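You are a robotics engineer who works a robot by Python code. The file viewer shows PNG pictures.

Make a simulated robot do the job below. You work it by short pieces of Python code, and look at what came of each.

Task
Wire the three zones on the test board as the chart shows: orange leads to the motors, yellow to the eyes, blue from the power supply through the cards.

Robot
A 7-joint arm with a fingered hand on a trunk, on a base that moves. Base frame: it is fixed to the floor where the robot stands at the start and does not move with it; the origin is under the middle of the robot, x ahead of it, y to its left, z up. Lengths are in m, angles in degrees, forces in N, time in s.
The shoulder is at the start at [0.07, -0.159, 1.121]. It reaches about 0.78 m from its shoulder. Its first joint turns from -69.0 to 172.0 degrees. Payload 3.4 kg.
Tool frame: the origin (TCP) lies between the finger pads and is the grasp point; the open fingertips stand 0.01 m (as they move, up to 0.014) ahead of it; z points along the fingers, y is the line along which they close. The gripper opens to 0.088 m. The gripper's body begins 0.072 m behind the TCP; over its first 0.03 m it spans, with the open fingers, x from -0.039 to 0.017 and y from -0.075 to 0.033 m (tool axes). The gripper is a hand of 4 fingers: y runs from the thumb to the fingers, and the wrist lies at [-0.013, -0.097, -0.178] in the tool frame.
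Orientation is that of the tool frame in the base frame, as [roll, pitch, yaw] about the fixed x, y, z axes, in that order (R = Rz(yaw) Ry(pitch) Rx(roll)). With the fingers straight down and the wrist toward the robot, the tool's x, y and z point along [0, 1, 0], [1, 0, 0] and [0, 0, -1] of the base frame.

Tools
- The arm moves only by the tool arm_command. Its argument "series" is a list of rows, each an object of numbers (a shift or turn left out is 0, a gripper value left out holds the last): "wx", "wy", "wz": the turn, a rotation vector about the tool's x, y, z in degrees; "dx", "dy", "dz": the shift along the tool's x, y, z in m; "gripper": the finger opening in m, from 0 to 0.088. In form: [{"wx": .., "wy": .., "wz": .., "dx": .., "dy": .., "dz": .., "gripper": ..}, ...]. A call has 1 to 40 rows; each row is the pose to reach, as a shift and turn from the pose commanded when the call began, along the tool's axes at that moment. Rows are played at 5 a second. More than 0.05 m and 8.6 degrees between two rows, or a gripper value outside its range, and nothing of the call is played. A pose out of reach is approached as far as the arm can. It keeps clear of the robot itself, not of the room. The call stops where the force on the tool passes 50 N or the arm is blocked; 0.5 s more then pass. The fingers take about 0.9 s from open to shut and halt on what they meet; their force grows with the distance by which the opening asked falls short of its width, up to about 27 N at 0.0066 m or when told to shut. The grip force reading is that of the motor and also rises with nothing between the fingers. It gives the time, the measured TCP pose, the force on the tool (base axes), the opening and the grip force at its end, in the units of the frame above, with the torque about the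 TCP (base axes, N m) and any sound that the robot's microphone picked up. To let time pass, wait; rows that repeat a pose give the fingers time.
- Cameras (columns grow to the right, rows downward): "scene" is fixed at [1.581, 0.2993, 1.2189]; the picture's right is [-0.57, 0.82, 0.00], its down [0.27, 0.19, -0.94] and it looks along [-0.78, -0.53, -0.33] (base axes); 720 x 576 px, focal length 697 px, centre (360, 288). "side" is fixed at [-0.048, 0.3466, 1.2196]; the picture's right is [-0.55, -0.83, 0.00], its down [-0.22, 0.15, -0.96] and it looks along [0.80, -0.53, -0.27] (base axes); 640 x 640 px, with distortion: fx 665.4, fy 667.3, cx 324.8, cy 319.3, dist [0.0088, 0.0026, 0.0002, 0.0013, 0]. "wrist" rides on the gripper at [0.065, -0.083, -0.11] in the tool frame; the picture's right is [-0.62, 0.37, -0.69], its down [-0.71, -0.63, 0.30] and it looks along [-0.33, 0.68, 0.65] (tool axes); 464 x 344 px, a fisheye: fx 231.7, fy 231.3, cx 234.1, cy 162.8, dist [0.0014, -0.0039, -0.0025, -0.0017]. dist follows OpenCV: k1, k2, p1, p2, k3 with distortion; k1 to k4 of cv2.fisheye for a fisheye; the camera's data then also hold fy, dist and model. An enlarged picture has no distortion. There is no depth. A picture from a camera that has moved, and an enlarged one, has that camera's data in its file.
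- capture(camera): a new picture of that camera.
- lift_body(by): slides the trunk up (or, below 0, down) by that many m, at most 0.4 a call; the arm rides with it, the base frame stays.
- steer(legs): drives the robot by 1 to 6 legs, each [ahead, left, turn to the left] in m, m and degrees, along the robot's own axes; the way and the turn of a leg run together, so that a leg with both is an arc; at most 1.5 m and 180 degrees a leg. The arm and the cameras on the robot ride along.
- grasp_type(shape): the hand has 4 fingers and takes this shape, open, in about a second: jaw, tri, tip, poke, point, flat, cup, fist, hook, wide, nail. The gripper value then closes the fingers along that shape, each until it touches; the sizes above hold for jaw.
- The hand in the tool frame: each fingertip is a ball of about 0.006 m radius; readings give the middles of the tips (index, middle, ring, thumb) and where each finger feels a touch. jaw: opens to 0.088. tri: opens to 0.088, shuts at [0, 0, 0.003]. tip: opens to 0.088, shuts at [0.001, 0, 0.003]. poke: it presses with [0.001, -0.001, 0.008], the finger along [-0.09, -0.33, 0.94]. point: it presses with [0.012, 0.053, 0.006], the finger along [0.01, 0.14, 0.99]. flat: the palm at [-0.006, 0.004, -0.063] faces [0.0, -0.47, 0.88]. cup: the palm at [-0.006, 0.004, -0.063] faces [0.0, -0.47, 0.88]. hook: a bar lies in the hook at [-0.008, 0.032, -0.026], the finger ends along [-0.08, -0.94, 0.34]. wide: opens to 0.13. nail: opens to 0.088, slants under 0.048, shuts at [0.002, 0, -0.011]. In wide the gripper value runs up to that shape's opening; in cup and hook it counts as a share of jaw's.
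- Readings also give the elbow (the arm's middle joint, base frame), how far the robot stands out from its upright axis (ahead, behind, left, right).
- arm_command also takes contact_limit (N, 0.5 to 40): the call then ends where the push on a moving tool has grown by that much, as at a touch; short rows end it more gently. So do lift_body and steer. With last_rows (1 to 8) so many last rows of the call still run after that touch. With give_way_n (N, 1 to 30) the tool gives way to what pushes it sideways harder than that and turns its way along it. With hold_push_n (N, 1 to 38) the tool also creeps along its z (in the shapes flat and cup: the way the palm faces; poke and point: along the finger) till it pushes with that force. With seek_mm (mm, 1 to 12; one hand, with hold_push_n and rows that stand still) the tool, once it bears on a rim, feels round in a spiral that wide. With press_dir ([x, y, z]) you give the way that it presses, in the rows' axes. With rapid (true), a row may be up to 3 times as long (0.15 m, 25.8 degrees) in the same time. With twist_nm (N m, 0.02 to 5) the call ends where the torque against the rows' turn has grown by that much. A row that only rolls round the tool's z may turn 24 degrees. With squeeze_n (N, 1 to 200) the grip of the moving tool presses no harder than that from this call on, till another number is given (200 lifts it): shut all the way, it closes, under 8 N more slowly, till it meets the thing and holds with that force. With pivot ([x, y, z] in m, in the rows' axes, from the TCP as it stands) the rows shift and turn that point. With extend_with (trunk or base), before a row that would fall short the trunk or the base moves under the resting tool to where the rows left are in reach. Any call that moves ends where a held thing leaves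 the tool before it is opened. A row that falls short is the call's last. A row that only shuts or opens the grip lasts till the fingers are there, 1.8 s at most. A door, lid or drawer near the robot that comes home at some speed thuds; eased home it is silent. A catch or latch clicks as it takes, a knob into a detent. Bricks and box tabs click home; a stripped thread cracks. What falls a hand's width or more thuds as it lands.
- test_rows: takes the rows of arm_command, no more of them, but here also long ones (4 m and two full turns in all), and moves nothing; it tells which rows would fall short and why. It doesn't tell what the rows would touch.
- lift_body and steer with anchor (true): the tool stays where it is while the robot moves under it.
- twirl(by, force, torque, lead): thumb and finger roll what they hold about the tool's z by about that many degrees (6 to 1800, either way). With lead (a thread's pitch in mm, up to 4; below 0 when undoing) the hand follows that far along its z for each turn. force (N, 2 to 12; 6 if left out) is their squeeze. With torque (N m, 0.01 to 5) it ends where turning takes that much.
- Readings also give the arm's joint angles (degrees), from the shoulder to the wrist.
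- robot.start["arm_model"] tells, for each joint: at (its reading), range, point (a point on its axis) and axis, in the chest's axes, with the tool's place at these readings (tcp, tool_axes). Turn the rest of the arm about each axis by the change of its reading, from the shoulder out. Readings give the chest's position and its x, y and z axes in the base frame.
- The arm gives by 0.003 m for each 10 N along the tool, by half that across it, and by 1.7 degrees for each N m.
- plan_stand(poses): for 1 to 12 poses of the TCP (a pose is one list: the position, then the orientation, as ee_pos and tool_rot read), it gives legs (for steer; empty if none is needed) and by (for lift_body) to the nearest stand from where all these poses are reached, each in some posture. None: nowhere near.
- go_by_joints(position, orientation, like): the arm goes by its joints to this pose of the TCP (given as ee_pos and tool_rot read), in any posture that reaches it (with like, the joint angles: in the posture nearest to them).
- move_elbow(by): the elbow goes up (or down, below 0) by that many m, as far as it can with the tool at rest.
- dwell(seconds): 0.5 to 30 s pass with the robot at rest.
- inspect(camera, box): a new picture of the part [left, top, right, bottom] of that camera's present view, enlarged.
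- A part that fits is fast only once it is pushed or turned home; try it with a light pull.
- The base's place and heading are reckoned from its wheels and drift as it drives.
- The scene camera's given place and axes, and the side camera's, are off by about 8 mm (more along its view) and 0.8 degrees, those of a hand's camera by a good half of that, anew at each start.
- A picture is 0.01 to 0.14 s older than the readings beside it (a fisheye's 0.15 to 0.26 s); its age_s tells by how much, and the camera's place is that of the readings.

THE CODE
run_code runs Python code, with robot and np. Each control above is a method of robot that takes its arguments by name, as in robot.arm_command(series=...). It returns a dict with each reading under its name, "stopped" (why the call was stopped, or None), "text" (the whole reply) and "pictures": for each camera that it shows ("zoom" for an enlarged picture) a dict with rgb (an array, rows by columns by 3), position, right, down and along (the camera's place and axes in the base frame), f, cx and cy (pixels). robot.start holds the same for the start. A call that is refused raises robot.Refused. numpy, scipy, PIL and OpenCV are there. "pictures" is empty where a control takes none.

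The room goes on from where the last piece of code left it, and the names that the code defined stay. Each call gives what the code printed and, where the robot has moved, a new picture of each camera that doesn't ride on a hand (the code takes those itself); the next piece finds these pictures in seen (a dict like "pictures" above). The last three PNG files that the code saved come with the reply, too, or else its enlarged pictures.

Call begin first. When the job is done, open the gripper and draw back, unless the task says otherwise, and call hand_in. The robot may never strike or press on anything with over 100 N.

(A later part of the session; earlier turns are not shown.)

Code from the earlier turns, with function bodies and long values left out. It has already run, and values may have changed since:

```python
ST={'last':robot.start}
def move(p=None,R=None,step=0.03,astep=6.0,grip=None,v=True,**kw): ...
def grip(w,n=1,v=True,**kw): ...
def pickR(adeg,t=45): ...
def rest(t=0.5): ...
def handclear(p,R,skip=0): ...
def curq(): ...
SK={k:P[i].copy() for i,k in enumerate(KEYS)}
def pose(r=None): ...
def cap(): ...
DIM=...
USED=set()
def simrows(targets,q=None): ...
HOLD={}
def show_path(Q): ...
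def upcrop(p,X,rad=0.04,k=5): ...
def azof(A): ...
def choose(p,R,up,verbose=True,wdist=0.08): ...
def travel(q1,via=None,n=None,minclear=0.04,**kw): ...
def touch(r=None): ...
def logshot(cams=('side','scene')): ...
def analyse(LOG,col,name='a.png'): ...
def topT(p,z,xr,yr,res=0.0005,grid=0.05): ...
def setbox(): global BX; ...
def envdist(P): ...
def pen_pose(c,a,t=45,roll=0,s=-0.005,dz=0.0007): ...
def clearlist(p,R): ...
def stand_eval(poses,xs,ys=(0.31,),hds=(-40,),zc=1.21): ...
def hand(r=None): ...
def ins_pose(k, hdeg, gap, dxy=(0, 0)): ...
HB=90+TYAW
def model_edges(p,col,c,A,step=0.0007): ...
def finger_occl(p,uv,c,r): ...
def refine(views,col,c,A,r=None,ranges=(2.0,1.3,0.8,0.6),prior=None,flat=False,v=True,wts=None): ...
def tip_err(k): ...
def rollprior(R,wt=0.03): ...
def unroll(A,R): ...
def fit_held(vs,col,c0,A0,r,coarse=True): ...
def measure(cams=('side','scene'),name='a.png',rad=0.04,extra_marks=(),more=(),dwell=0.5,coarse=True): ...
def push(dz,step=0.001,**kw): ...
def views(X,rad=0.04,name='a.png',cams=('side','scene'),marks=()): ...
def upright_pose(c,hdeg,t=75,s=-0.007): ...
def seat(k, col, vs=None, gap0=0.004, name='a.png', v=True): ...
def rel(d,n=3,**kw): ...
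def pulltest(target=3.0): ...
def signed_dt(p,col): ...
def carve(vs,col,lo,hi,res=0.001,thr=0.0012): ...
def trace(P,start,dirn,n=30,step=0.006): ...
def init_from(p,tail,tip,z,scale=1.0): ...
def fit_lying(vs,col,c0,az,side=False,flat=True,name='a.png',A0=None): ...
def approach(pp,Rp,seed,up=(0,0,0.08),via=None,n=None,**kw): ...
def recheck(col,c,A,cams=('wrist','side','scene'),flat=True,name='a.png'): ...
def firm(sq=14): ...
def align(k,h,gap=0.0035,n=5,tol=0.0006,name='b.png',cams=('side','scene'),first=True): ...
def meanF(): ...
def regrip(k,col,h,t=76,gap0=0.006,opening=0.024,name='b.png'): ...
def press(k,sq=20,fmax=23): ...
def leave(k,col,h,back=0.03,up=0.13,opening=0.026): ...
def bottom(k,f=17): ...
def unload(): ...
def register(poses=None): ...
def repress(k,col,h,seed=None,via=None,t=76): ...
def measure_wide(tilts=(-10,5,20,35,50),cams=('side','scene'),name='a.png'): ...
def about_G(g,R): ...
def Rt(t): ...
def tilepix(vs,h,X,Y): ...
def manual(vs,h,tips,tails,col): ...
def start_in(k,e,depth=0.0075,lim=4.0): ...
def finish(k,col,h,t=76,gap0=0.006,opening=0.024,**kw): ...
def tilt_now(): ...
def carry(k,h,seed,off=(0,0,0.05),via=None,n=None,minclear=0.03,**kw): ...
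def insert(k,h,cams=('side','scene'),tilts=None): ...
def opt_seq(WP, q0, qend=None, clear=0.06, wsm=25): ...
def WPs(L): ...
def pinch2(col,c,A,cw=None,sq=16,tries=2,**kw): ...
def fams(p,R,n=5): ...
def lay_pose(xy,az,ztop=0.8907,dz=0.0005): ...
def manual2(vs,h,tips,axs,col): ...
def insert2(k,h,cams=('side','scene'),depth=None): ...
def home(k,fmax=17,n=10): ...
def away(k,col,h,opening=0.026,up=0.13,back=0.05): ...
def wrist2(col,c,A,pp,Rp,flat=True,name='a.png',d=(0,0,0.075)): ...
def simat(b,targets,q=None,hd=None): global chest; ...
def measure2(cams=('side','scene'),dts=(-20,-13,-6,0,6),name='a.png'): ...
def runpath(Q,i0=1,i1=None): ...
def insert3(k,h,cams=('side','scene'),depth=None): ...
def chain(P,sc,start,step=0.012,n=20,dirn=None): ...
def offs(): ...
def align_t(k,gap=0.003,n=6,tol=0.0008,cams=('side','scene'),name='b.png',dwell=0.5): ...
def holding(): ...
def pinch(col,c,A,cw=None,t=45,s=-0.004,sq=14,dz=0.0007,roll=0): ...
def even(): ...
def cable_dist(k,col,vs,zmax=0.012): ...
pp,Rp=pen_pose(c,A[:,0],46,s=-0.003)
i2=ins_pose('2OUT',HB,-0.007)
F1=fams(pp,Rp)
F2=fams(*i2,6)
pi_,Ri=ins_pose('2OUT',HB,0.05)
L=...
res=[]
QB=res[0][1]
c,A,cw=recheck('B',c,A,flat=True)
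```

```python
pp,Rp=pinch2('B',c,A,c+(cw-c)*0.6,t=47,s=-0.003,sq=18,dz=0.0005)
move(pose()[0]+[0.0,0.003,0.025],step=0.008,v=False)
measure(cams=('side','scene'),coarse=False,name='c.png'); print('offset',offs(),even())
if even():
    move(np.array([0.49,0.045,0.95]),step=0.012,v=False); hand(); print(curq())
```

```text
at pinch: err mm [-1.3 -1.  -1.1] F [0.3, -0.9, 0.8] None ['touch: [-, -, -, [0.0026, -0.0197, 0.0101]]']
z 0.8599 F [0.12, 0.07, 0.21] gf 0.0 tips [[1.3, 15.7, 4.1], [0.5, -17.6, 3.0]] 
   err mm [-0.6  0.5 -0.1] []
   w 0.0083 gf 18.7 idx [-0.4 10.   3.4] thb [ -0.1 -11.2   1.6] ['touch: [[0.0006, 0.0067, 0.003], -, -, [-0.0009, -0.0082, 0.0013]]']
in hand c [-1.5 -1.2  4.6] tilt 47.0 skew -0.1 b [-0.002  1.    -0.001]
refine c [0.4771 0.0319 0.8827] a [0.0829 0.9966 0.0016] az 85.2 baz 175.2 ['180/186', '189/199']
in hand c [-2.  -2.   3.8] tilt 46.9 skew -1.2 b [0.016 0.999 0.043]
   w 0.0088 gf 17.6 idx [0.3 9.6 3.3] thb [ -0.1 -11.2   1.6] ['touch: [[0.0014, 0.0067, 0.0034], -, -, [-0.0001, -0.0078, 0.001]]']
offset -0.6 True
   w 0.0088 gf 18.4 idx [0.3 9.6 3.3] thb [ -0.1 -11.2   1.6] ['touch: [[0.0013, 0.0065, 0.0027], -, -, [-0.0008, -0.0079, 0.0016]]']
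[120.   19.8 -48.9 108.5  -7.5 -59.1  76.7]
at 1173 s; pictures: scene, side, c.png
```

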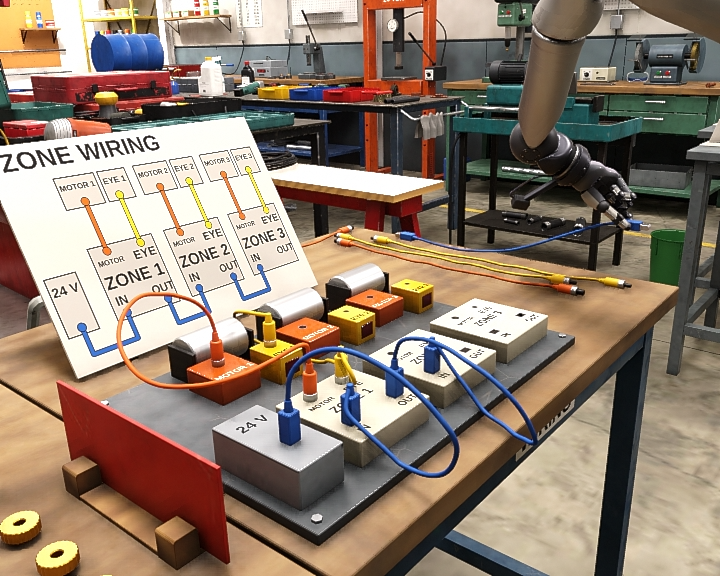

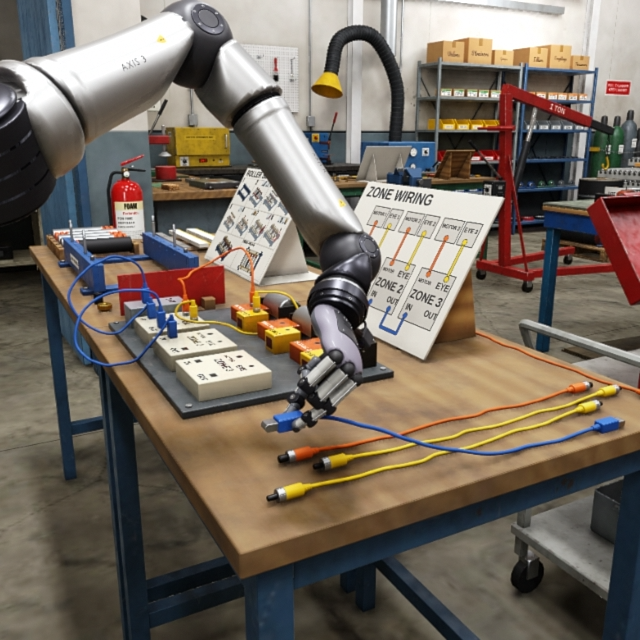

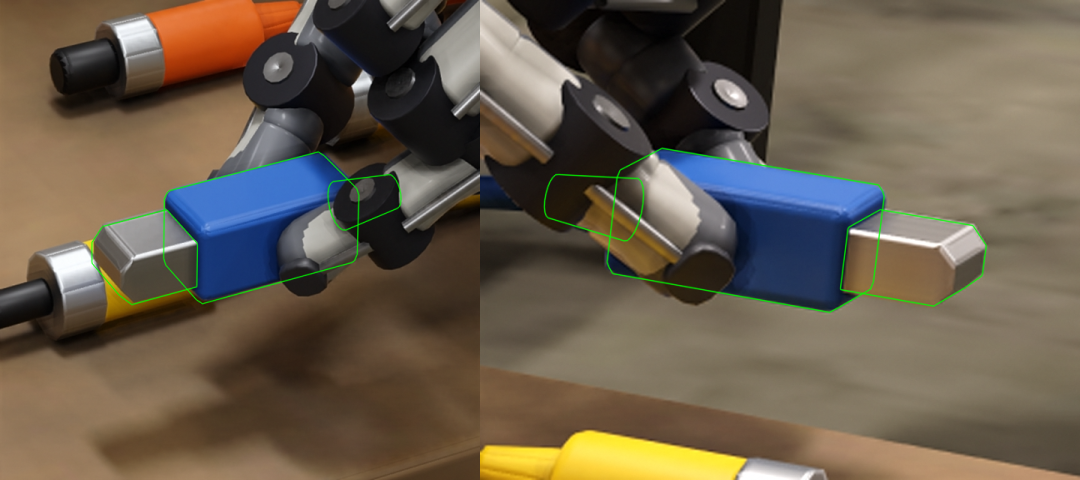

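```python
pi_,Ri=ins_pose('2OUT',HB,0.05)
L=[((0.53,0.0,1.04),0.015,pickR(100,35),15),((0.62,-0.06,1.13),0.02,pickR(125,25),20),((0.72,-0.10,1.17),0.02,pickR(160,10),20),((0.81,-0.09,1.14),0.02,pickR(205,-10),20),((0.89,-0.045,1.06),0.02,pickR(245,-30),15),(pi_,0.004,Ri,2)]
Q,cost=opt_seq(WPs(L),curq(),QB[-1],clear=0.04); show_path(Q)
runpath(Q,1,5); hand()
```

```text
seq cost 8.8 clear 0.051 self 0.040
[120.  20. -49. 108.  -8. -59.  77.] [0.492 0.045 0.951] a [0.08 1.   0.  ] y [-1.    0.06 -0.  ] elbow [0.72 0.04 1.31]
[133.   5. -55. 111.  -8. -63.  67.] [ 0.53  -0.001  1.04 ] a [-0.09  0.99 -0.12] y [-0.99 -0.12 -0.07] elbow [0.75 0.1  1.38]
[148.  -3. -50. 103.  -6. -66.  48.] [ 0.618 -0.064  1.128] a [-0.45  0.85 -0.29] y [-0.79 -0.54 -0.28] elbow [0.74 0.17 1.43]
[154.  -3. -41.  93.   3. -61.  20.] [ 0.72  -0.107  1.167] a [-0.75  0.44 -0.49] y [-0.23 -0.89 -0.41] elbow [0.72 0.18 1.44]
[158.  10. -26.  93.  14. -53. -16.] [ 0.813 -0.095  1.139] a [-0.66 -0.02 -0.75] y [ 0.53 -0.74 -0.41] elbow [0.67 0.15 1.44]
[145.  31.  -7.  90.  24. -52. -49.] [ 0.892 -0.047  1.061] a [-0.26 -0.12 -0.96] y [ 0.94 -0.29 -0.19] elbow [0.64 0.06 1.38]
[121.  39.  10.  82.  32. -54. -69.] [ 0.932 -0.016  0.973] a [-0. -0. -1.] y [ 0.99 -0.12  0.02] elbow [0.66 0.01 1.29]
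t=1178.1 pos [0.8141, -0.0912, 1.1407] rot [-155.3, -9.1, 31.3] F [-0.4, -0.3, 0.3] T [-0.01, 0.04, -0.01] w 0.0088 gf 18.0 stop None
  q [158.5, 10.3, -25.8, 93.3, 14.2, -52.9, -16.0]
   w 0.0088 gf 18.0 idx [0.3 9.6 3.3] thb [  0.8 -11.1   1.9] ['touch: [[0.001, 0.0065, 0.0025], -, -, [0.0, -0.0084, 0.0023]]']
at 1178 s; pictures: scene, side
```

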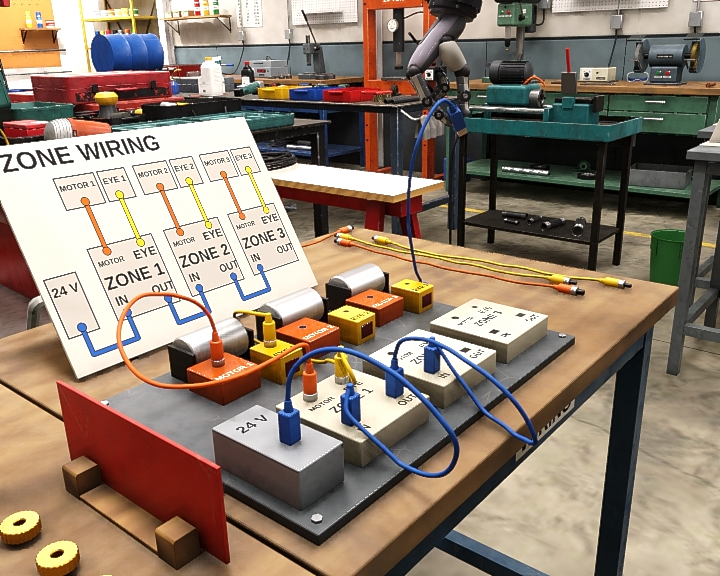

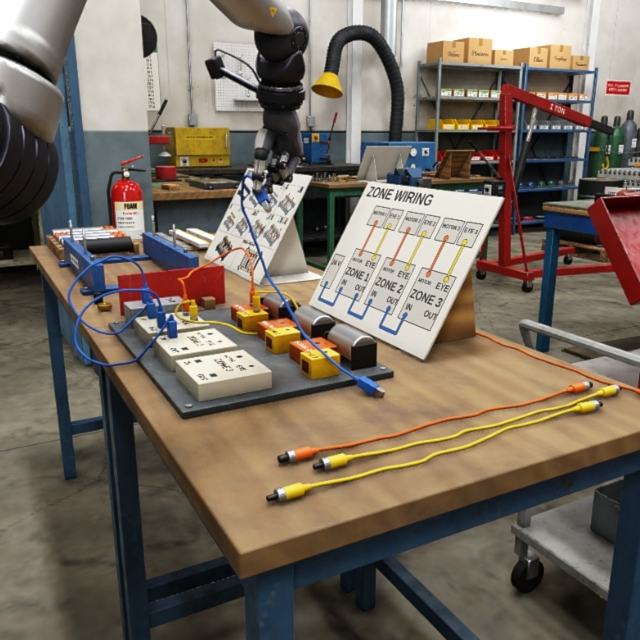

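```python
measure2(dts=(-14,-7,0),name='c.png')
pi_,Ri=ins_pose('3IN',HB,0.03)
L=[((0.83,-0.07,1.07),0.015,pickR(235,-25),15),((0.85,-0.035,1.0),0.01,pickR(255,-38),10),(pi_,0.003,Ri,2)]
Q,cost=opt_seq(WPs(L),curq(),[120,42,12,90,30,-45,-75],clear=0.03); show_path(Q)
runpath(Q); measure2(dts=(-14,-7,0))
```

```text
[65, 154, 104, 200, 171, 229]
refine c [ 0.812  -0.0952  1.1341] a [-0.6831 -0.0332 -0.7295] az -177.2 baz -53.8 ['158/168', '81/86']
in hand c [-2.   2.   5.8] tilt 44.4 skew -2.0 b [0.004 0.999 0.053]
   w 0.0088 gf 18.1 idx [0.3 9.6 3.3] thb [  0.8 -11.1   1.9] ['touch: [[0.0013, 0.0067, 0.0033], -, -, [-0.0004, -0.0082, 0.0027]]']
seq cost 2.9 clear 0.055 self 0.094
[158.  11. -26.  93.  14. -53. -16.] [ 0.814 -0.094  1.141] a [-0.68 -0.04 -0.73] y [ 0.53 -0.74 -0.41] elbow [0.67 0.15 1.45]
[156.  34. -17.  96.  18. -48. -47.] [ 0.831 -0.072  1.07 ] a [-0.34 -0.17 -0.92] y [ 0.88 -0.42 -0.21] elbow [0.6  0.08 1.4 ]
[141.  47.  -5.  93.  22. -51. -65.] [ 0.85  -0.035  1.   ] a [-0.11 -0.1  -0.99] y [ 0.98 -0.21 -0.05] elbow [0.59 0.03 1.33]
[125.  51.   5.  88.  26. -55. -74.] [ 0.861 -0.012  0.954] a [-0. -0. -1.] y [ 0.99 -0.12  0.03] elbow [0.6  0.01 1.28]
t=1182.5 pos [0.8606, -0.0079, 0.9533] rot [177.2, -45.5, 85.1] F [0.0, -0.5, -0.7] T [0.02, -0.03, 0.01] w 0.0088 gf 18.1 stop None
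  q [124.3, 51.6, 7.0, 87.9, 23.6, -54.7, -72.1]
[93, 312, 319, 311, 314, 311]
refine c [ 0.8628 -0.0105  0.9485] a [-0.0368  0.0166 -0.9992] az 155.6 baz -8.1 ['176/192', '135/164']
in hand c [-2.4  1.5  4.4] tilt 45.2 skew -4.0 b [-0.062  0.997  0.037]
   w 0.0088 gf 17.9 idx [0.3 9.6 3.3] thb [  0.8 -11.1   1.9] ['touch: [[0.0011, 0.0067, 0.0028], -, -, [-0.0002, -0.008, 0.0018]]']
at 1183 s; pictures: scene, side, c.png, a.png
```

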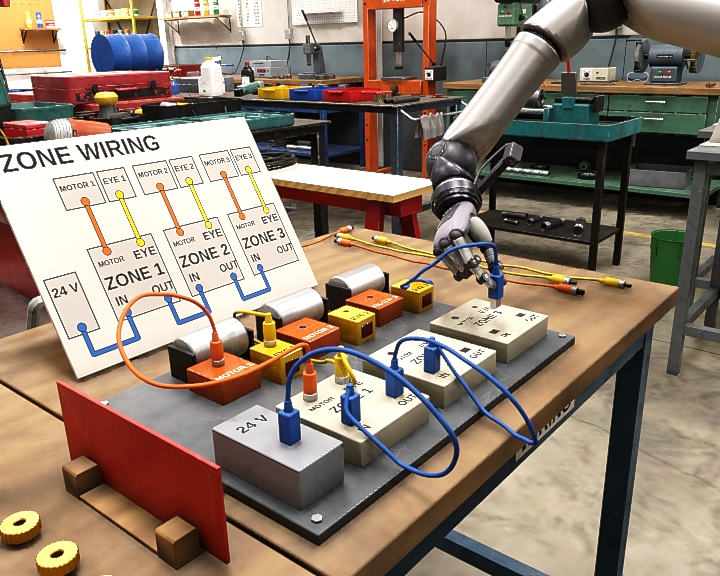

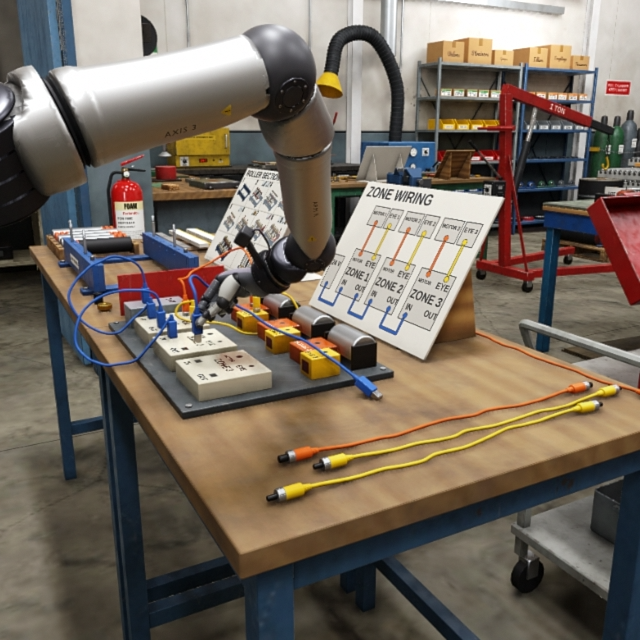

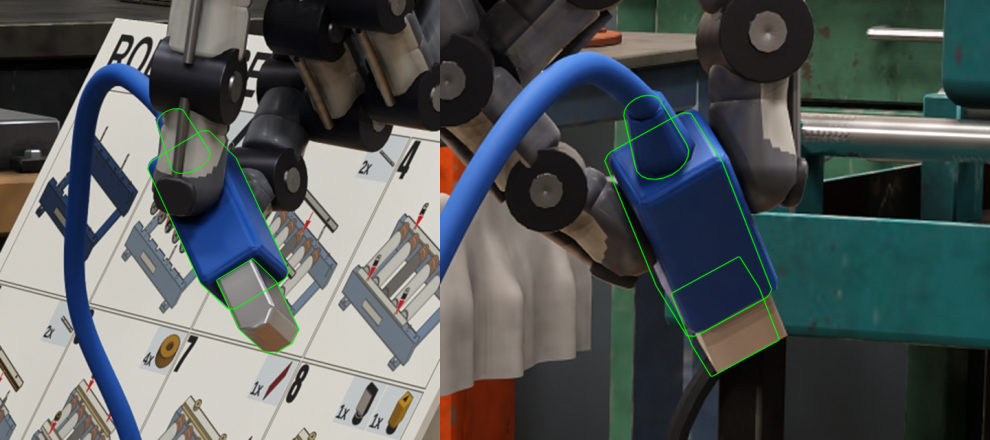

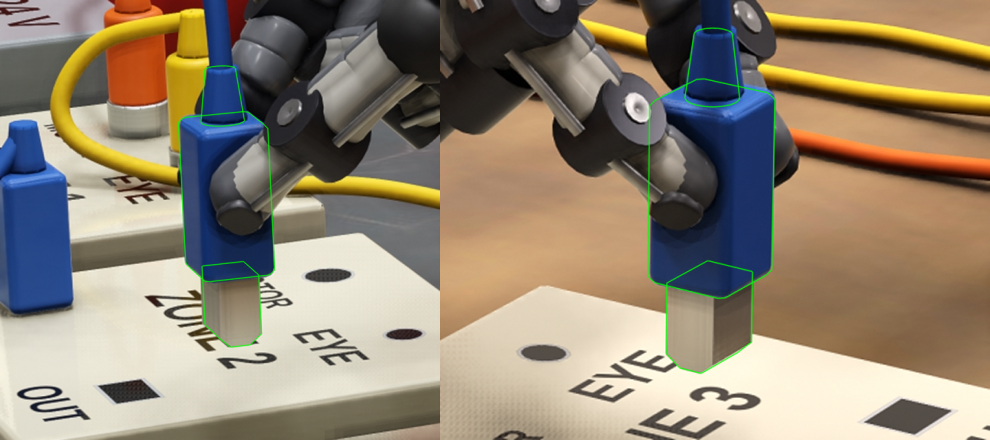

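```python
gap=insert3('3IN',HB)
```

```text
hand clearance at depth (np.float64(0.02200373348960752), 9)
3 ['160/171', '154/162'] tip-socket mm [-0.4  0.  12.6] lean deg [1.5 0.8] yaw err 2.3
6 ['165/183', '141/146'] -0.8 tip-socket mm [-0.1 -0.5  6.7] lean deg [-0.1  0.5] yaw err 0.0
in hand c [-3.9  0.3  5.3] tilt 45.9 skew -4.1 b [-0.061  0.997  0.04 ]
   w 0.0088 gf 18.3 idx [0.3 9.6 3.3] thb [  0.8 -11.1   1.9] ['touch: [[0.0004, 0.0065, 0.0034], -, -, [0.0009, -0.0081, 0.0024]]']
dz -11.5 F [-0.4, -0.1, 2.9] stop None
   w 0.0088 gf 18.3 idx [0.3 9.6 3.3] thb [  0.8 -11.1   1.9] ['touch: [[0.0005, 0.007, 0.0027], -, -, [0.0003, -0.0084, 0.0027]]']
z 0.9187 F [0.11, -0.23, 3.64] gf 18.4 tips [[0.3, 9.6, 3.3], [0.8, -11.1, 1.9]] 
z 0.9170 F [0.18, 0.19, 3.07] gf 18.1 tips [[0.3, 9.6, 3.3], [0.8, -11.1, 1.9]] 
estimated depth mm 8.0
seat 3IN gap mm [-0.2  0.   7.4] lean [-1.5 -0.4] score 278
at 1191 s; pictures: scene, side, b.png, a.png
```

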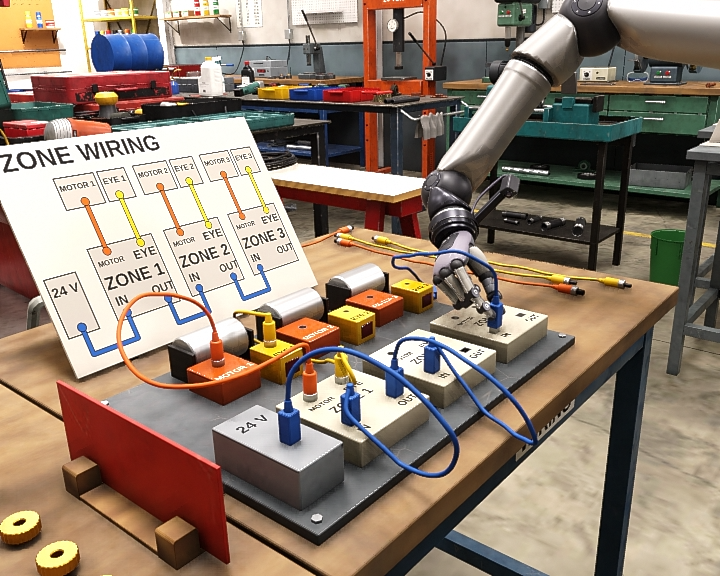

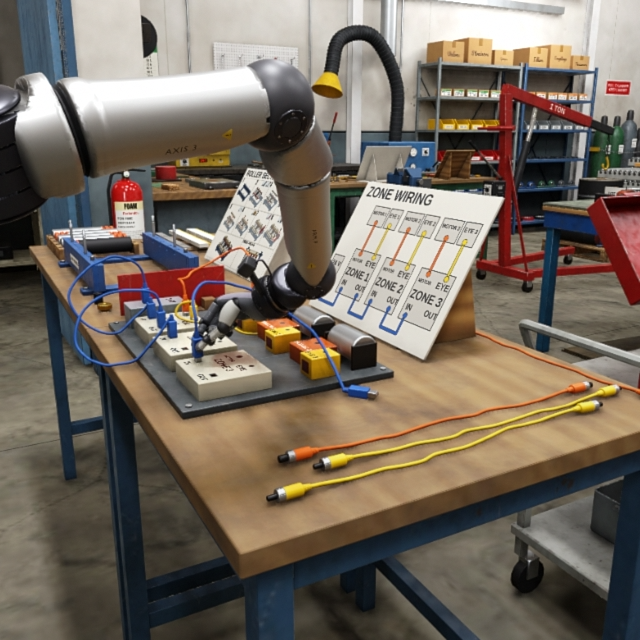

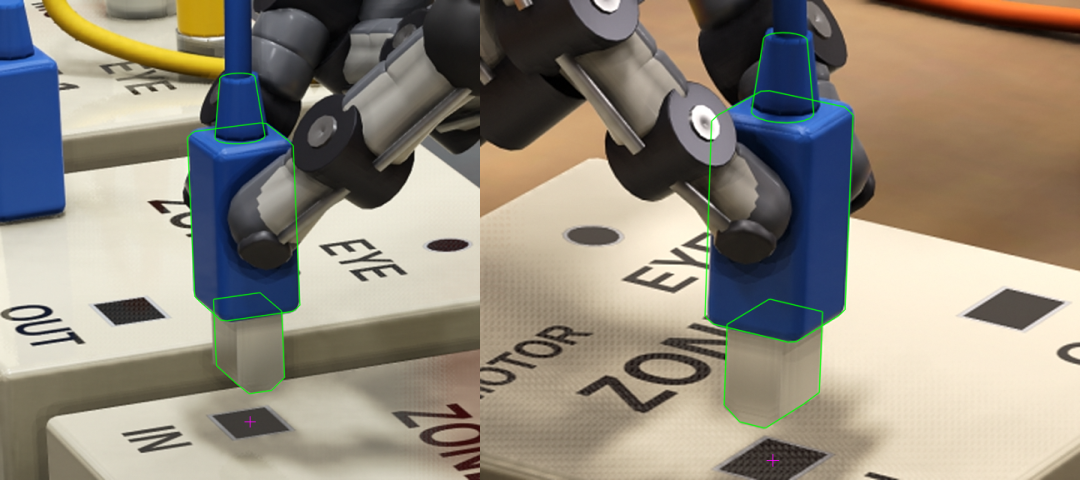

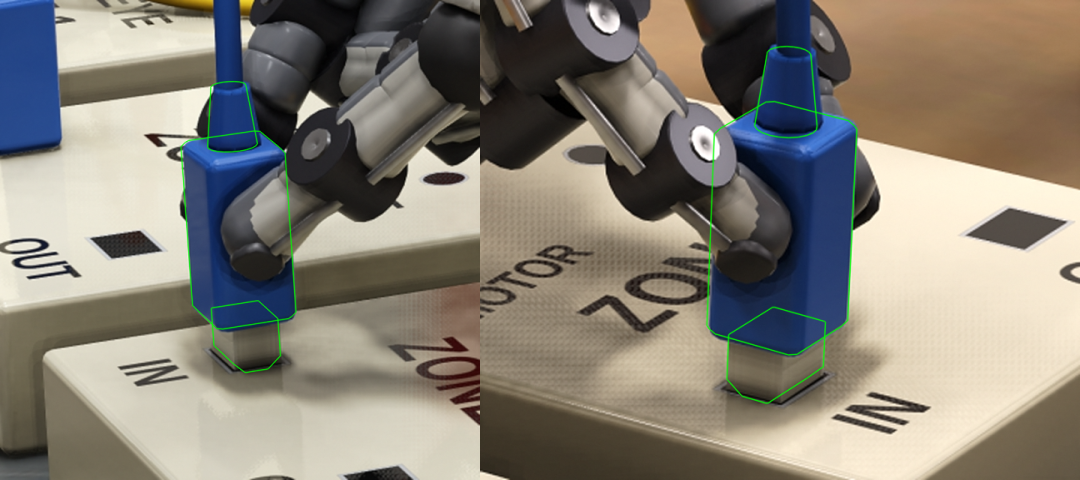

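```python
grip(0.0,n=2,squeeze_n=20,v=False); hand()
s=home('3IN',n=14); print(s)
if s:
    if meanF()[2]<15: rel([0,0,-0.002])
seat('3IN','B',gap0=0.002)
```

```text
w 0.0089 gf 19.9 idx [0.3 9.6 3.3] thb [  0.8 -11.1   1.9] ['touch: [[0.0016, 0.0071, 0.0035], -, -, [0.0002, -0.0082, 0.0022]]']
z 0.9150 F [-0.72, -0.47, 5.74] gf 20.1 tips [[0.3, 9.6, 3.3], [2.4, -10.5, 0.9]] 
z 0.9146 F [-0.83, -0.66, 7.19] gf 20.3 tips [[0.3, 9.6, 3.3], [2.4, -10.5, 0.9]] 
z 0.9141 F [-0.38, -0.01, 8.22] gf 19.8 tips [[0.3, 9.6, 3.3], [2.4, -10.5, 0.9]] 
z 0.9119 F [0.08, -0.2, 11.61] gf 20.1 tips [[1.9, 10.5, 3.5], [2.4, -10.5, 0.9]] 
z 0.9089 F [0.37, -0.1, 9.48] gf 19.7 tips [[1.9, 10.5, 3.5], [2.4, -10.5, 0.9]] ['heard: snap']
z 0.9084 F [-0.39, -1.91, 12.59] gf 19.5 tips [[0.9, 10.3, 3.4], [2.4, -10.5, 0.9]] 
True
z 0.9075 F [0.51, -0.43, 15.1] gf 20.0 tips [[1.4, 10.7, 2.8], [2.4, -10.5, 0.9]] 
seat 3IN gap mm [-0.3  0.1  0.2] lean [-1.   0.2] score 235
at 1200 s; pictures: scene, side, a.png
```

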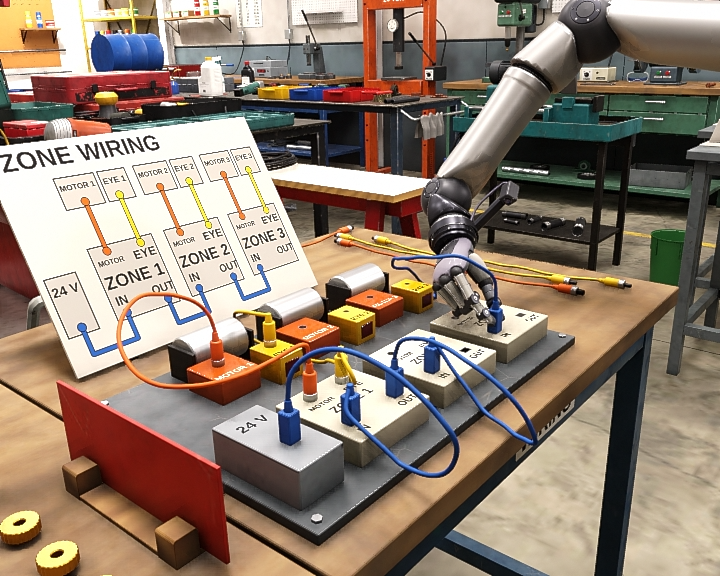

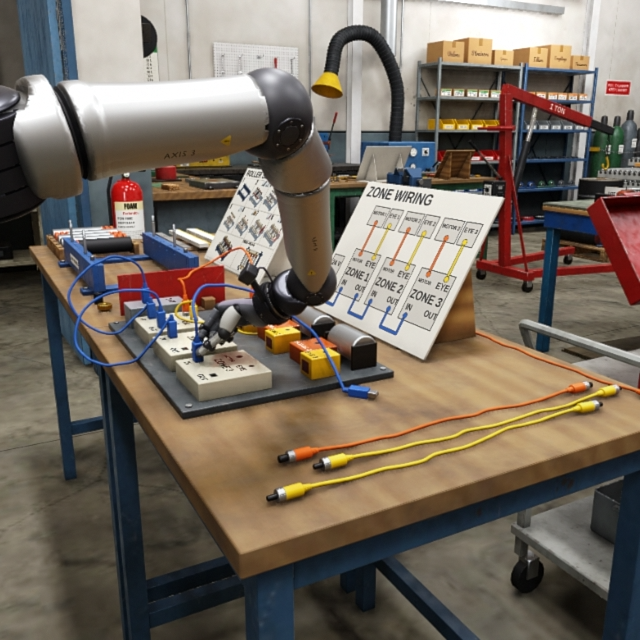

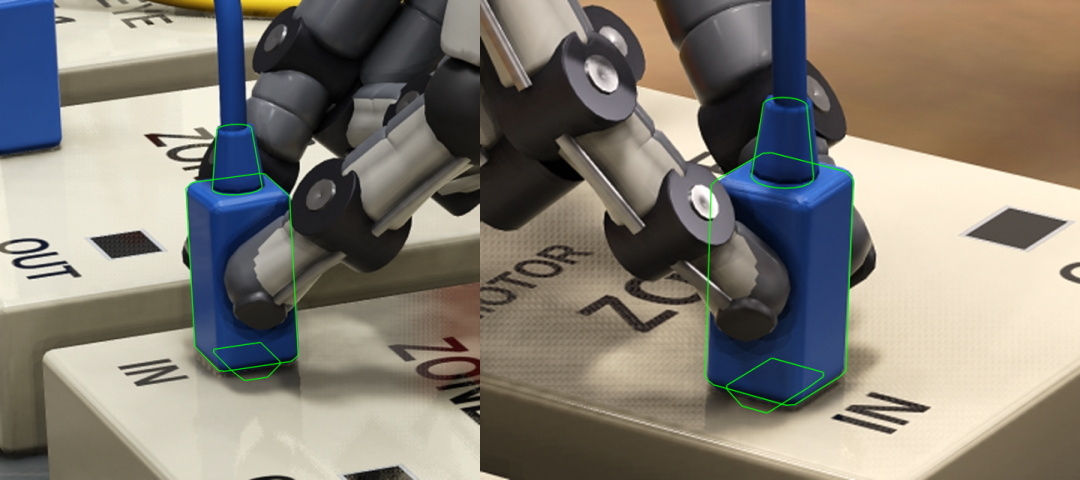

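```python
unload(); grip(0.024,n=2,v=False); p0,R0=pose()
tg=[(p0+[-0.002,-0.025,0.012],R0),(p0+[-0.05,-0.03,0.03],R0),(p0+[-0.10,-0.02,0.06],R0),(p0+[-0.13,-0.02,0.16],R0)]
print(simrows(tg))
for t_ in tg: move(*t_,step=0.012,v=False)
USED.add('3IN'); setbox(); HOLD.clear(); rest(1)
seat('3IN','B',gap0=0.001,name='b.png')
vs=views([0.70,-0.19,0.865],0.06,cams=('side','scene','wrist'),name='a.png')
```

```text
z 0.9081 F [-0.03, -0.18, 8.15] gf 20.1 tips [[1.5, 9.8, 2.9], [2.4, -10.5, 0.9]] 
z 0.9098 F [0.45, 1.92, 1.33] gf 20.1 tips [[1.5, 9.8, 2.9], [1.3, -10.8, 2.0]] 
(array([166.7873,  55.121 , -27.6903,  92.2537,  12.8986, -75.3173, -68.785 ]), np.float64(3.2127231217900203), np.float64(0.03160227031842567))
seat 3IN gap mm [-0.6  0.2  0.7] lean [-1.1  1. ] score 264
at 1211 s; pictures: scene, side, b.png, a.png
```

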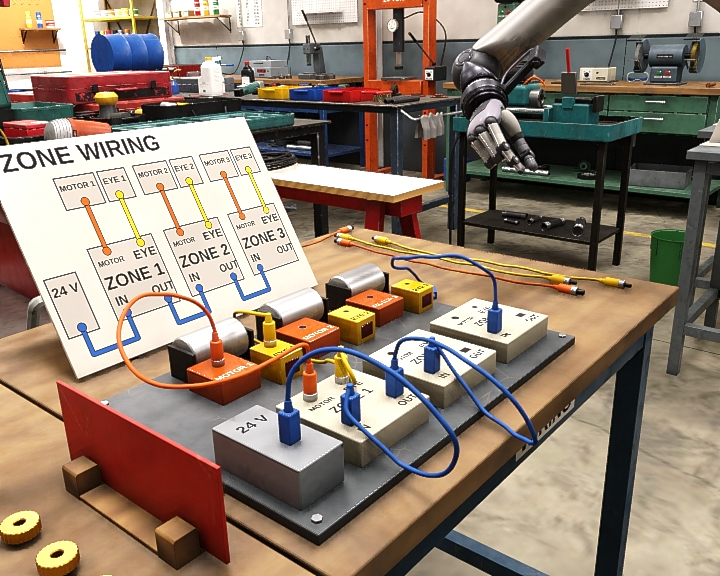

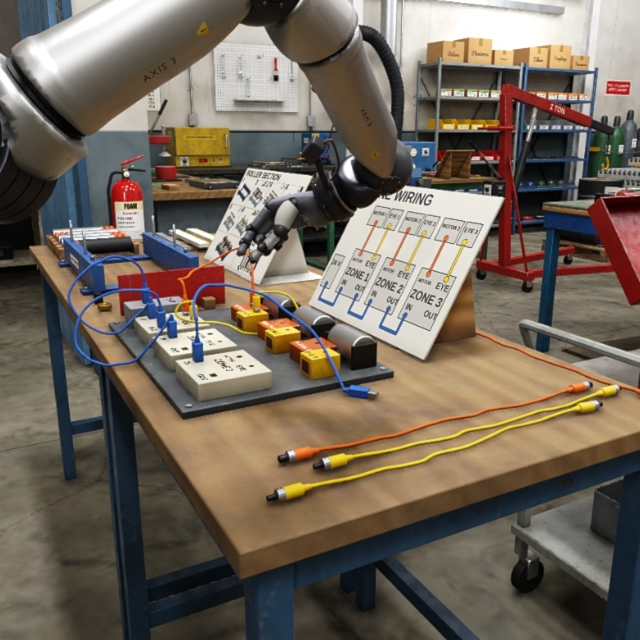

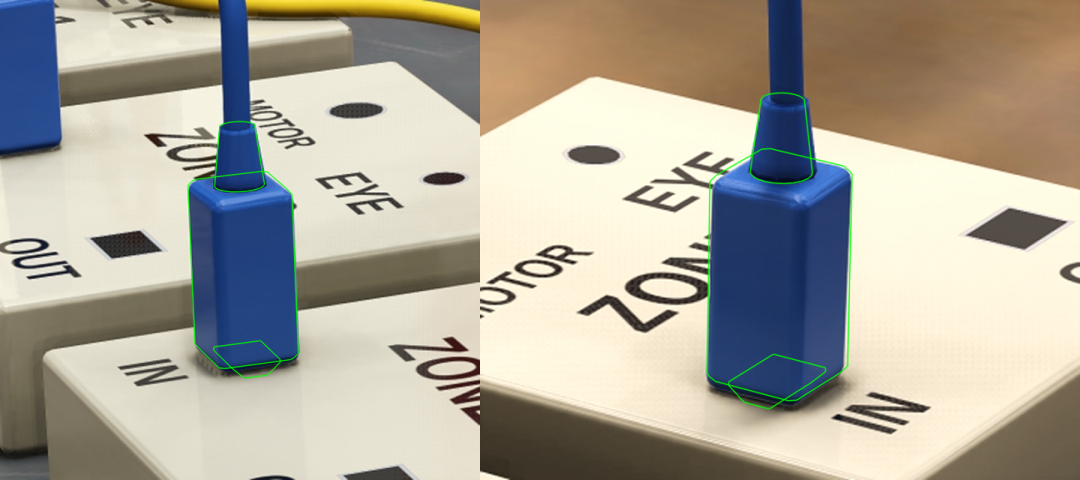

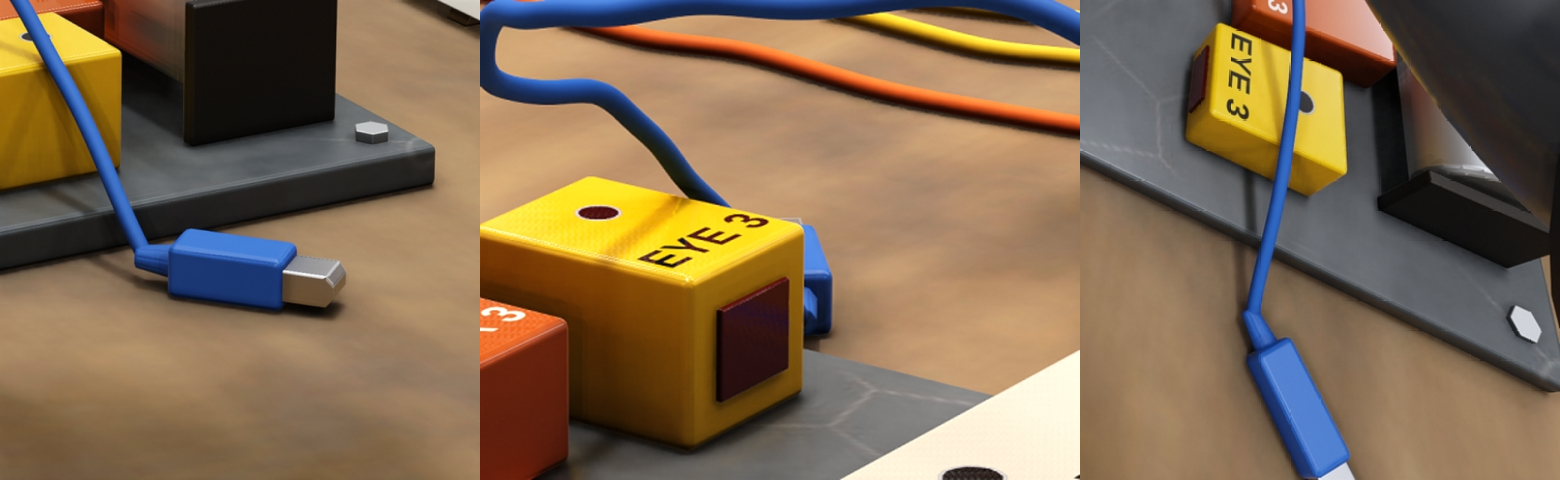

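```python
def lie_init(p,h,vs,tail,tip,z,col):
    def hit(q):
        o,d=tilepix(vs,h,*q); return o+d*(z-o[2])/d[2]
    a,b=hit(tail),hit(tip); d=DIM[col]; u=(b-a)/np.linalg.norm(b-a); print('len',np.linalg.norm(b-a))
    return (a+b)/2+u*(d['rl']-d['tl'])/2,np.degrees(np.arctan2(u[1],u[0]))
c0,az=lie_init(None,480,vs,(138,258),(342,286),0.8577,'B'); print(c0,az)
vs=views(c0,0.04,cams=('side','wrist'),name=None); out=[]
for sd in (False,True):
    c,A=fit_lying(vs,'B',c0,az,side=sd,name='a.png' if not sd else 'b.png'); out.append((ST['score'],c,A,sd))
_,c,A,sd=max(out,key=lambda x:x[0]); print('side',sd)
for t in (40,44,47): print(t,clearlist(*pen_pose(c,A[:,0],t,s=-0.003)))
```

```text
len 0.05293758516647786
[ 0.6991 -0.1872  0.8577] -143.23323348457424
refine c [ 0.698  -0.186   0.8585] a [-0.8027 -0.5964  0.    ] az -143.4 baz -53.4 ['167/238', '171/251']
refine c [ 0.6983 -0.1861  0.8581] a [-0.8007 -0.5991  0.    ] az -143.2 baz -53.2 ['146/211', '141/184']
side False
40 [ 2.  2. 10.  7.  7. 13. 23. 28. 25. 35. 33. 46. 33. 18. 44. 73.  3. 31.]
44 [ 2.  2.  9.  6.  3. 12. 21. 25. 24. 32. 32. 45. 29. 12. 36. 63. -3. 23.]
47 [ 2.  2.  8.  5. -0. 11. 20. 24. 22. 30. 31. 43. 26.  8. 30. 56. -6. 17.]
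at 1211 s; pictures: a.png, b.png
```

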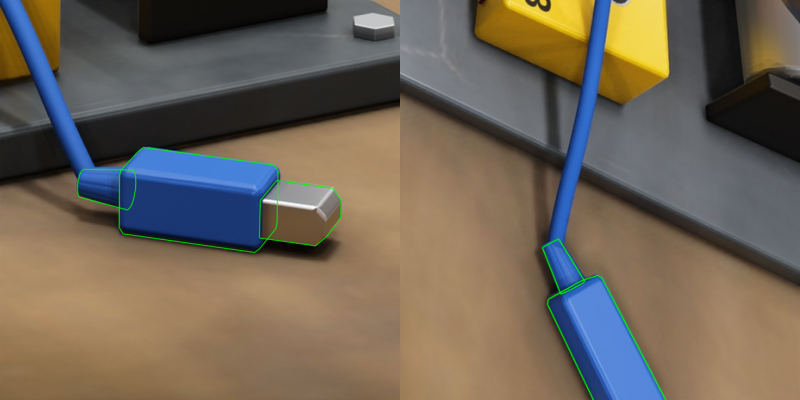

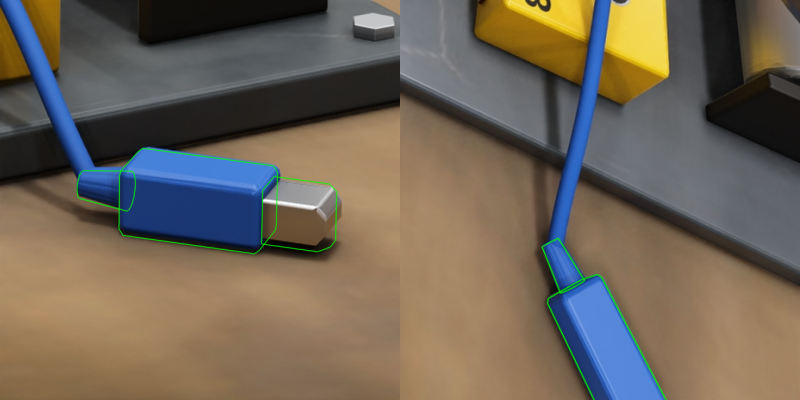

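```python
c[2]=0.8579; pp,Rp=pen_pose(c,A[:,0],38,s=-0.003); print(clearlist(pp,Rp)); F1=fams(pp,Rp,6)
HOLD.update(col='B',c=Rp.T@(c-pp),A=Rp.T@A); print('ins',handclear(*ins_pose('2OUT',HB,-0.0134),2)); F2=fams(*ins_pose('2OUT',HB,0),6); HOLD.clear(); print(curq())
```

```text
[ 2.  2. 10.  8.  9. 13. 24. 29. 26. 36. 33. 46. 34. 20. 47. 77.  7. 35.]
    38 [119, 30, -13, 105, 25, 43, -60]
    38 [111, 72, 27, 105, 21, 61, -108]
    9 [122, 45, -3, 105, -154, -50, 101]
    6 [114, 70, 22, 105, -158, -60, 74]
ins (np.float64(0.011337587315932715), 9)
    53 [92, 50, 47, 65, 4, -62, -53]
    47 [103, 36, 14, 65, 37, -67, -69]
    32 [103, 16, -16, 65, -109, 82, 99]
    19 [60, 55, 103, 65, 144, 67, 147]
[161.4  49.8 -28.6  92.1  19.8 -77.1 -73.9]
at 1211 s; pictures: none, as the robot has not moved
```

```python
grip(0.023,n=1,v=False)
approach(pp,Rp,F1[0],up=(-0.01,0,0.09),via=[(0.69,-0.12,1.06)],n=5)
move(pp+[0,0,0.03],Rp,step=0.012,v=False)
c,A,cw=recheck('B',c,A,cams=('wrist','side'),flat=True)
```

```text
target [118.  27. -14. 105.  25.  42. -57.] margin 28
path cost 4.2 clear 0.066 self 0.110
t=1217.1 pos [0.6934, -0.1806, 0.9498] rot [180.0, 37.8, 37.0] F [-0.3, 0.5, -0.3] T [0.03, -0.02, 0.02] w 0.0227 gf 0.0 stop None
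  q [136.5, 20.9, -24.1, 115.4, 25.7, 34.0, -58.8]
refine c [ 0.6989 -0.1866  0.8581] a [-0.8044 -0.5941  0.    ] az -143.6 baz -53.6 ['91/116', '153/237']
moved mm [ 0.9 -0.6  0.2] wrist offset [ 0.2  0.  -0.9]
at 1220 s; pictures: scene, side, a.png
```

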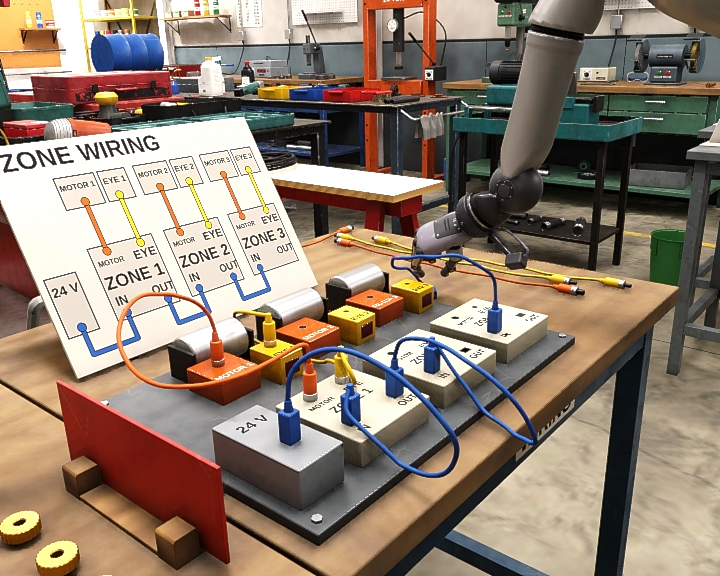

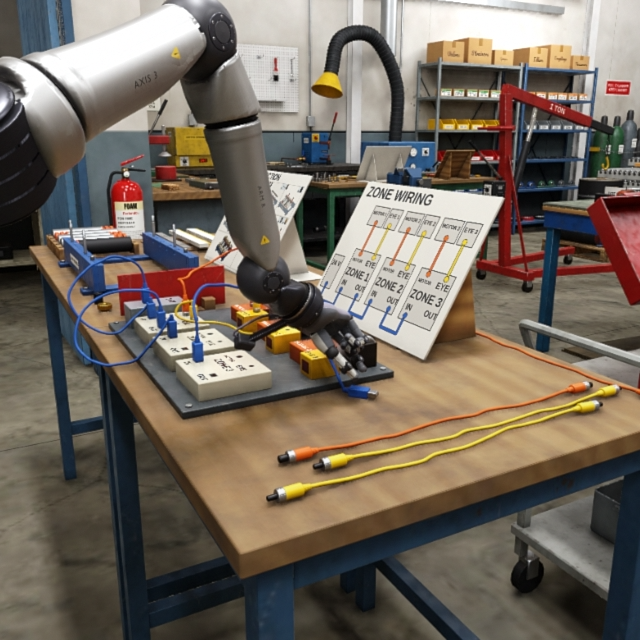

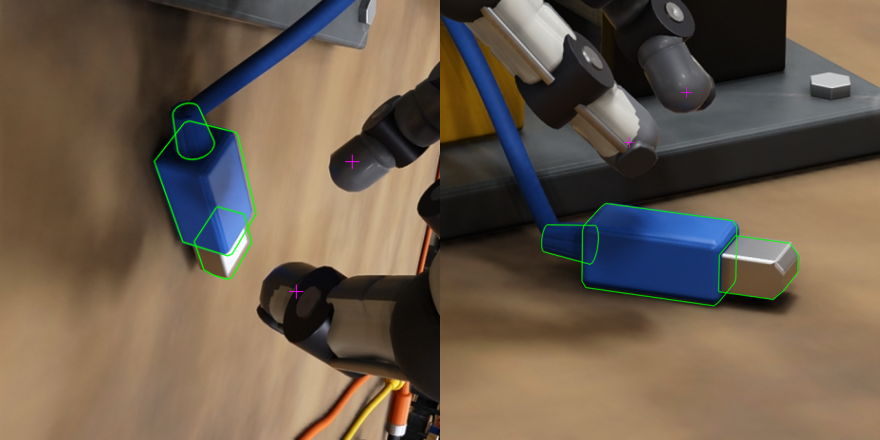

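```python
pp,Rp=pen_pose(c,A[:,0],38,s=-0.003); move(pp+[0,0,0.012],Rp,step=0.006,v=False)
c,A,cw=recheck('B',c,A,cams=('wrist','side'),flat=True,name='b.png'); c[2]=0.8579
pp,Rp=pinch2('B',c,A,c,t=38,s=-0.003,sq=18,dz=0.0005)
move(pose()[0]+[-0.004,0.0,0.04],step=0.008,v=False)
measure(cams=('side','wrist'),coarse=False,name='c.png'); print('offset',offs(),even())
pi_,Ri=ins_pose('2OUT',HB,0.04)
L=[((0.68,-0.13,0.99),0.015,pickR(-140,25),15),((0.69,-0.02,1.03),0.02,pickR(-130,0),20),((0.77,0.07,1.05),0.02,pickR(-115,-20),20),((0.87,0.09,1.05),0.02,pickR(-100,-35),20),((0.925,0.03,1.01),0.015,pickR(-95,-47),10),(pi_,0.003,Ri,2)]
res=[]
for qe in [None]+F2[:2]:
    Q,cost=opt_seq(WPs(L),curq(),qe,clear=0.04); res.append((cost,Q))
res.sort(key=lambda x:x[0]); Q=res[0][1]; show_path(Q)
```

```text
refine c [ 0.6992 -0.187   0.8579] a [-0.806 -0.592  0.   ] az -143.7 baz -53.7 ['64/95', '121/206']
moved mm [ 0.3 -0.4 -0.2] wrist offset [ 0.2  0.5 -0.4]
at pinch: err mm [ 2.8  1.3 -0.8] F [1.1, 0.8, 2.5] None ['touch: [[0.0032, 0.019, 0.0107], -, -, -]']
z 0.8592 F [0.02, 0.1, 0.37] gf 0.0 tips [[-0.1, 19.3, 4.0], [-0.3, -20.1, 1.8]] 
   err mm [-0.3  0.8 -1.2] ['touch: [[0.0018, 0.0205, 0.0113], -, -, -]']
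   w 0.0096 gf 8.3 idx [-0.7  9.6  4.5] thb [ -0.1 -12.7   1.7] ['touch: [[0.0012, 0.0065, 0.0053], -, -, [-0.0003, -0.0077, 0.0019]]']
in hand c [-3.   0.4  4.1] tilt 37.6 skew 0.1 b [-0.002  1.    -0.006]
at pinch: err mm [-0.9  0.3 -0.5] F [0.4, 0.2, -0.2] None []
   w 0.0101 gf 18.1 idx [0.9 8.7 2.9] thb [  0.2 -11.6   1.6] ['touch: [[0.0008, 0.007, 0.0028], -, -, [0.0005, -0.0076, 0.0023]]']
in hand c [-1.8 -0.1  4.1] tilt 38.0 skew -0.4 b [-0.006  1.     0.003]
refine c [ 0.6943 -0.185   0.8982] a [-0.7959 -0.6052 -0.0157] az -142.8 baz -52.8 ['127/162', '24/24']
in hand c [-2.  -1.5  5. ] tilt 38.9 skew 0.6 b [ 0.001  1.    -0.014]
   w 0.0103 gf 17.9 idx [0.9 8.7 2.9] thb [  0.6 -11.8   1.7] ['touch: [[0.0009, 0.0062, 0.003], -, -, [0.0013, -0.0078, 0.0019]]']
offset 0.7 True
seq cost 7.4 clear 0.029 self 0.043
seq cost 7.4 clear 0.029 self 0.043
seq cost 7.4 clear 0.029 self 0.043
[126.  24. -19. 110.  25.  39. -56.] [ 0.7   -0.183  0.902] a [-0.8  -0.6  -0.01] y [ 0.6 -0.8  0. ] elbow [0.7  0.04 1.33]
[149.  13. -32. 121.  36.  10. -63.] [ 0.681 -0.131  0.99 ] a [-0.84 -0.5  -0.23] y [ 0.53 -0.83 -0.16] elbow [0.68 0.11 1.42]
[159.   4. -40. 128.  44. -27. -74.] [ 0.693 -0.025  1.024] a [-0.72 -0.41 -0.56] y [ 0.66 -0.65 -0.39] elbow [0.68 0.17 1.45]
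[158.   7. -33. 126.  48. -54. -84.] [0.774 0.066 1.045] a [-0.34 -0.32 -0.88] y [ 0.93 -0.21 -0.29] elbow [0.68 0.16 1.45]
[148.  12. -17. 113.  54. -63. -85.] [0.871 0.088 1.05 ] a [-0.08 -0.18 -0.98] y [ 1.    0.02 -0.09] elbow [0.7  0.12 1.42]
[129.  18. -12.  91.  59. -69. -81.] [0.925 0.03  1.01 ] a [-0.01 -0.07 -1.  ] y [ 1.   -0.06 -0.01] elbow [0.73 0.06 1.35]
[112.  22.  -9.  70.  59. -77. -76.] [ 0.932 -0.017  0.963] a [ 0. -0. -1.] y [ 1.   -0.07 -0.01] elbow [0.74 0.03 1.27]
at 1236 s; pictures: scene, side, b.png, c.png
```

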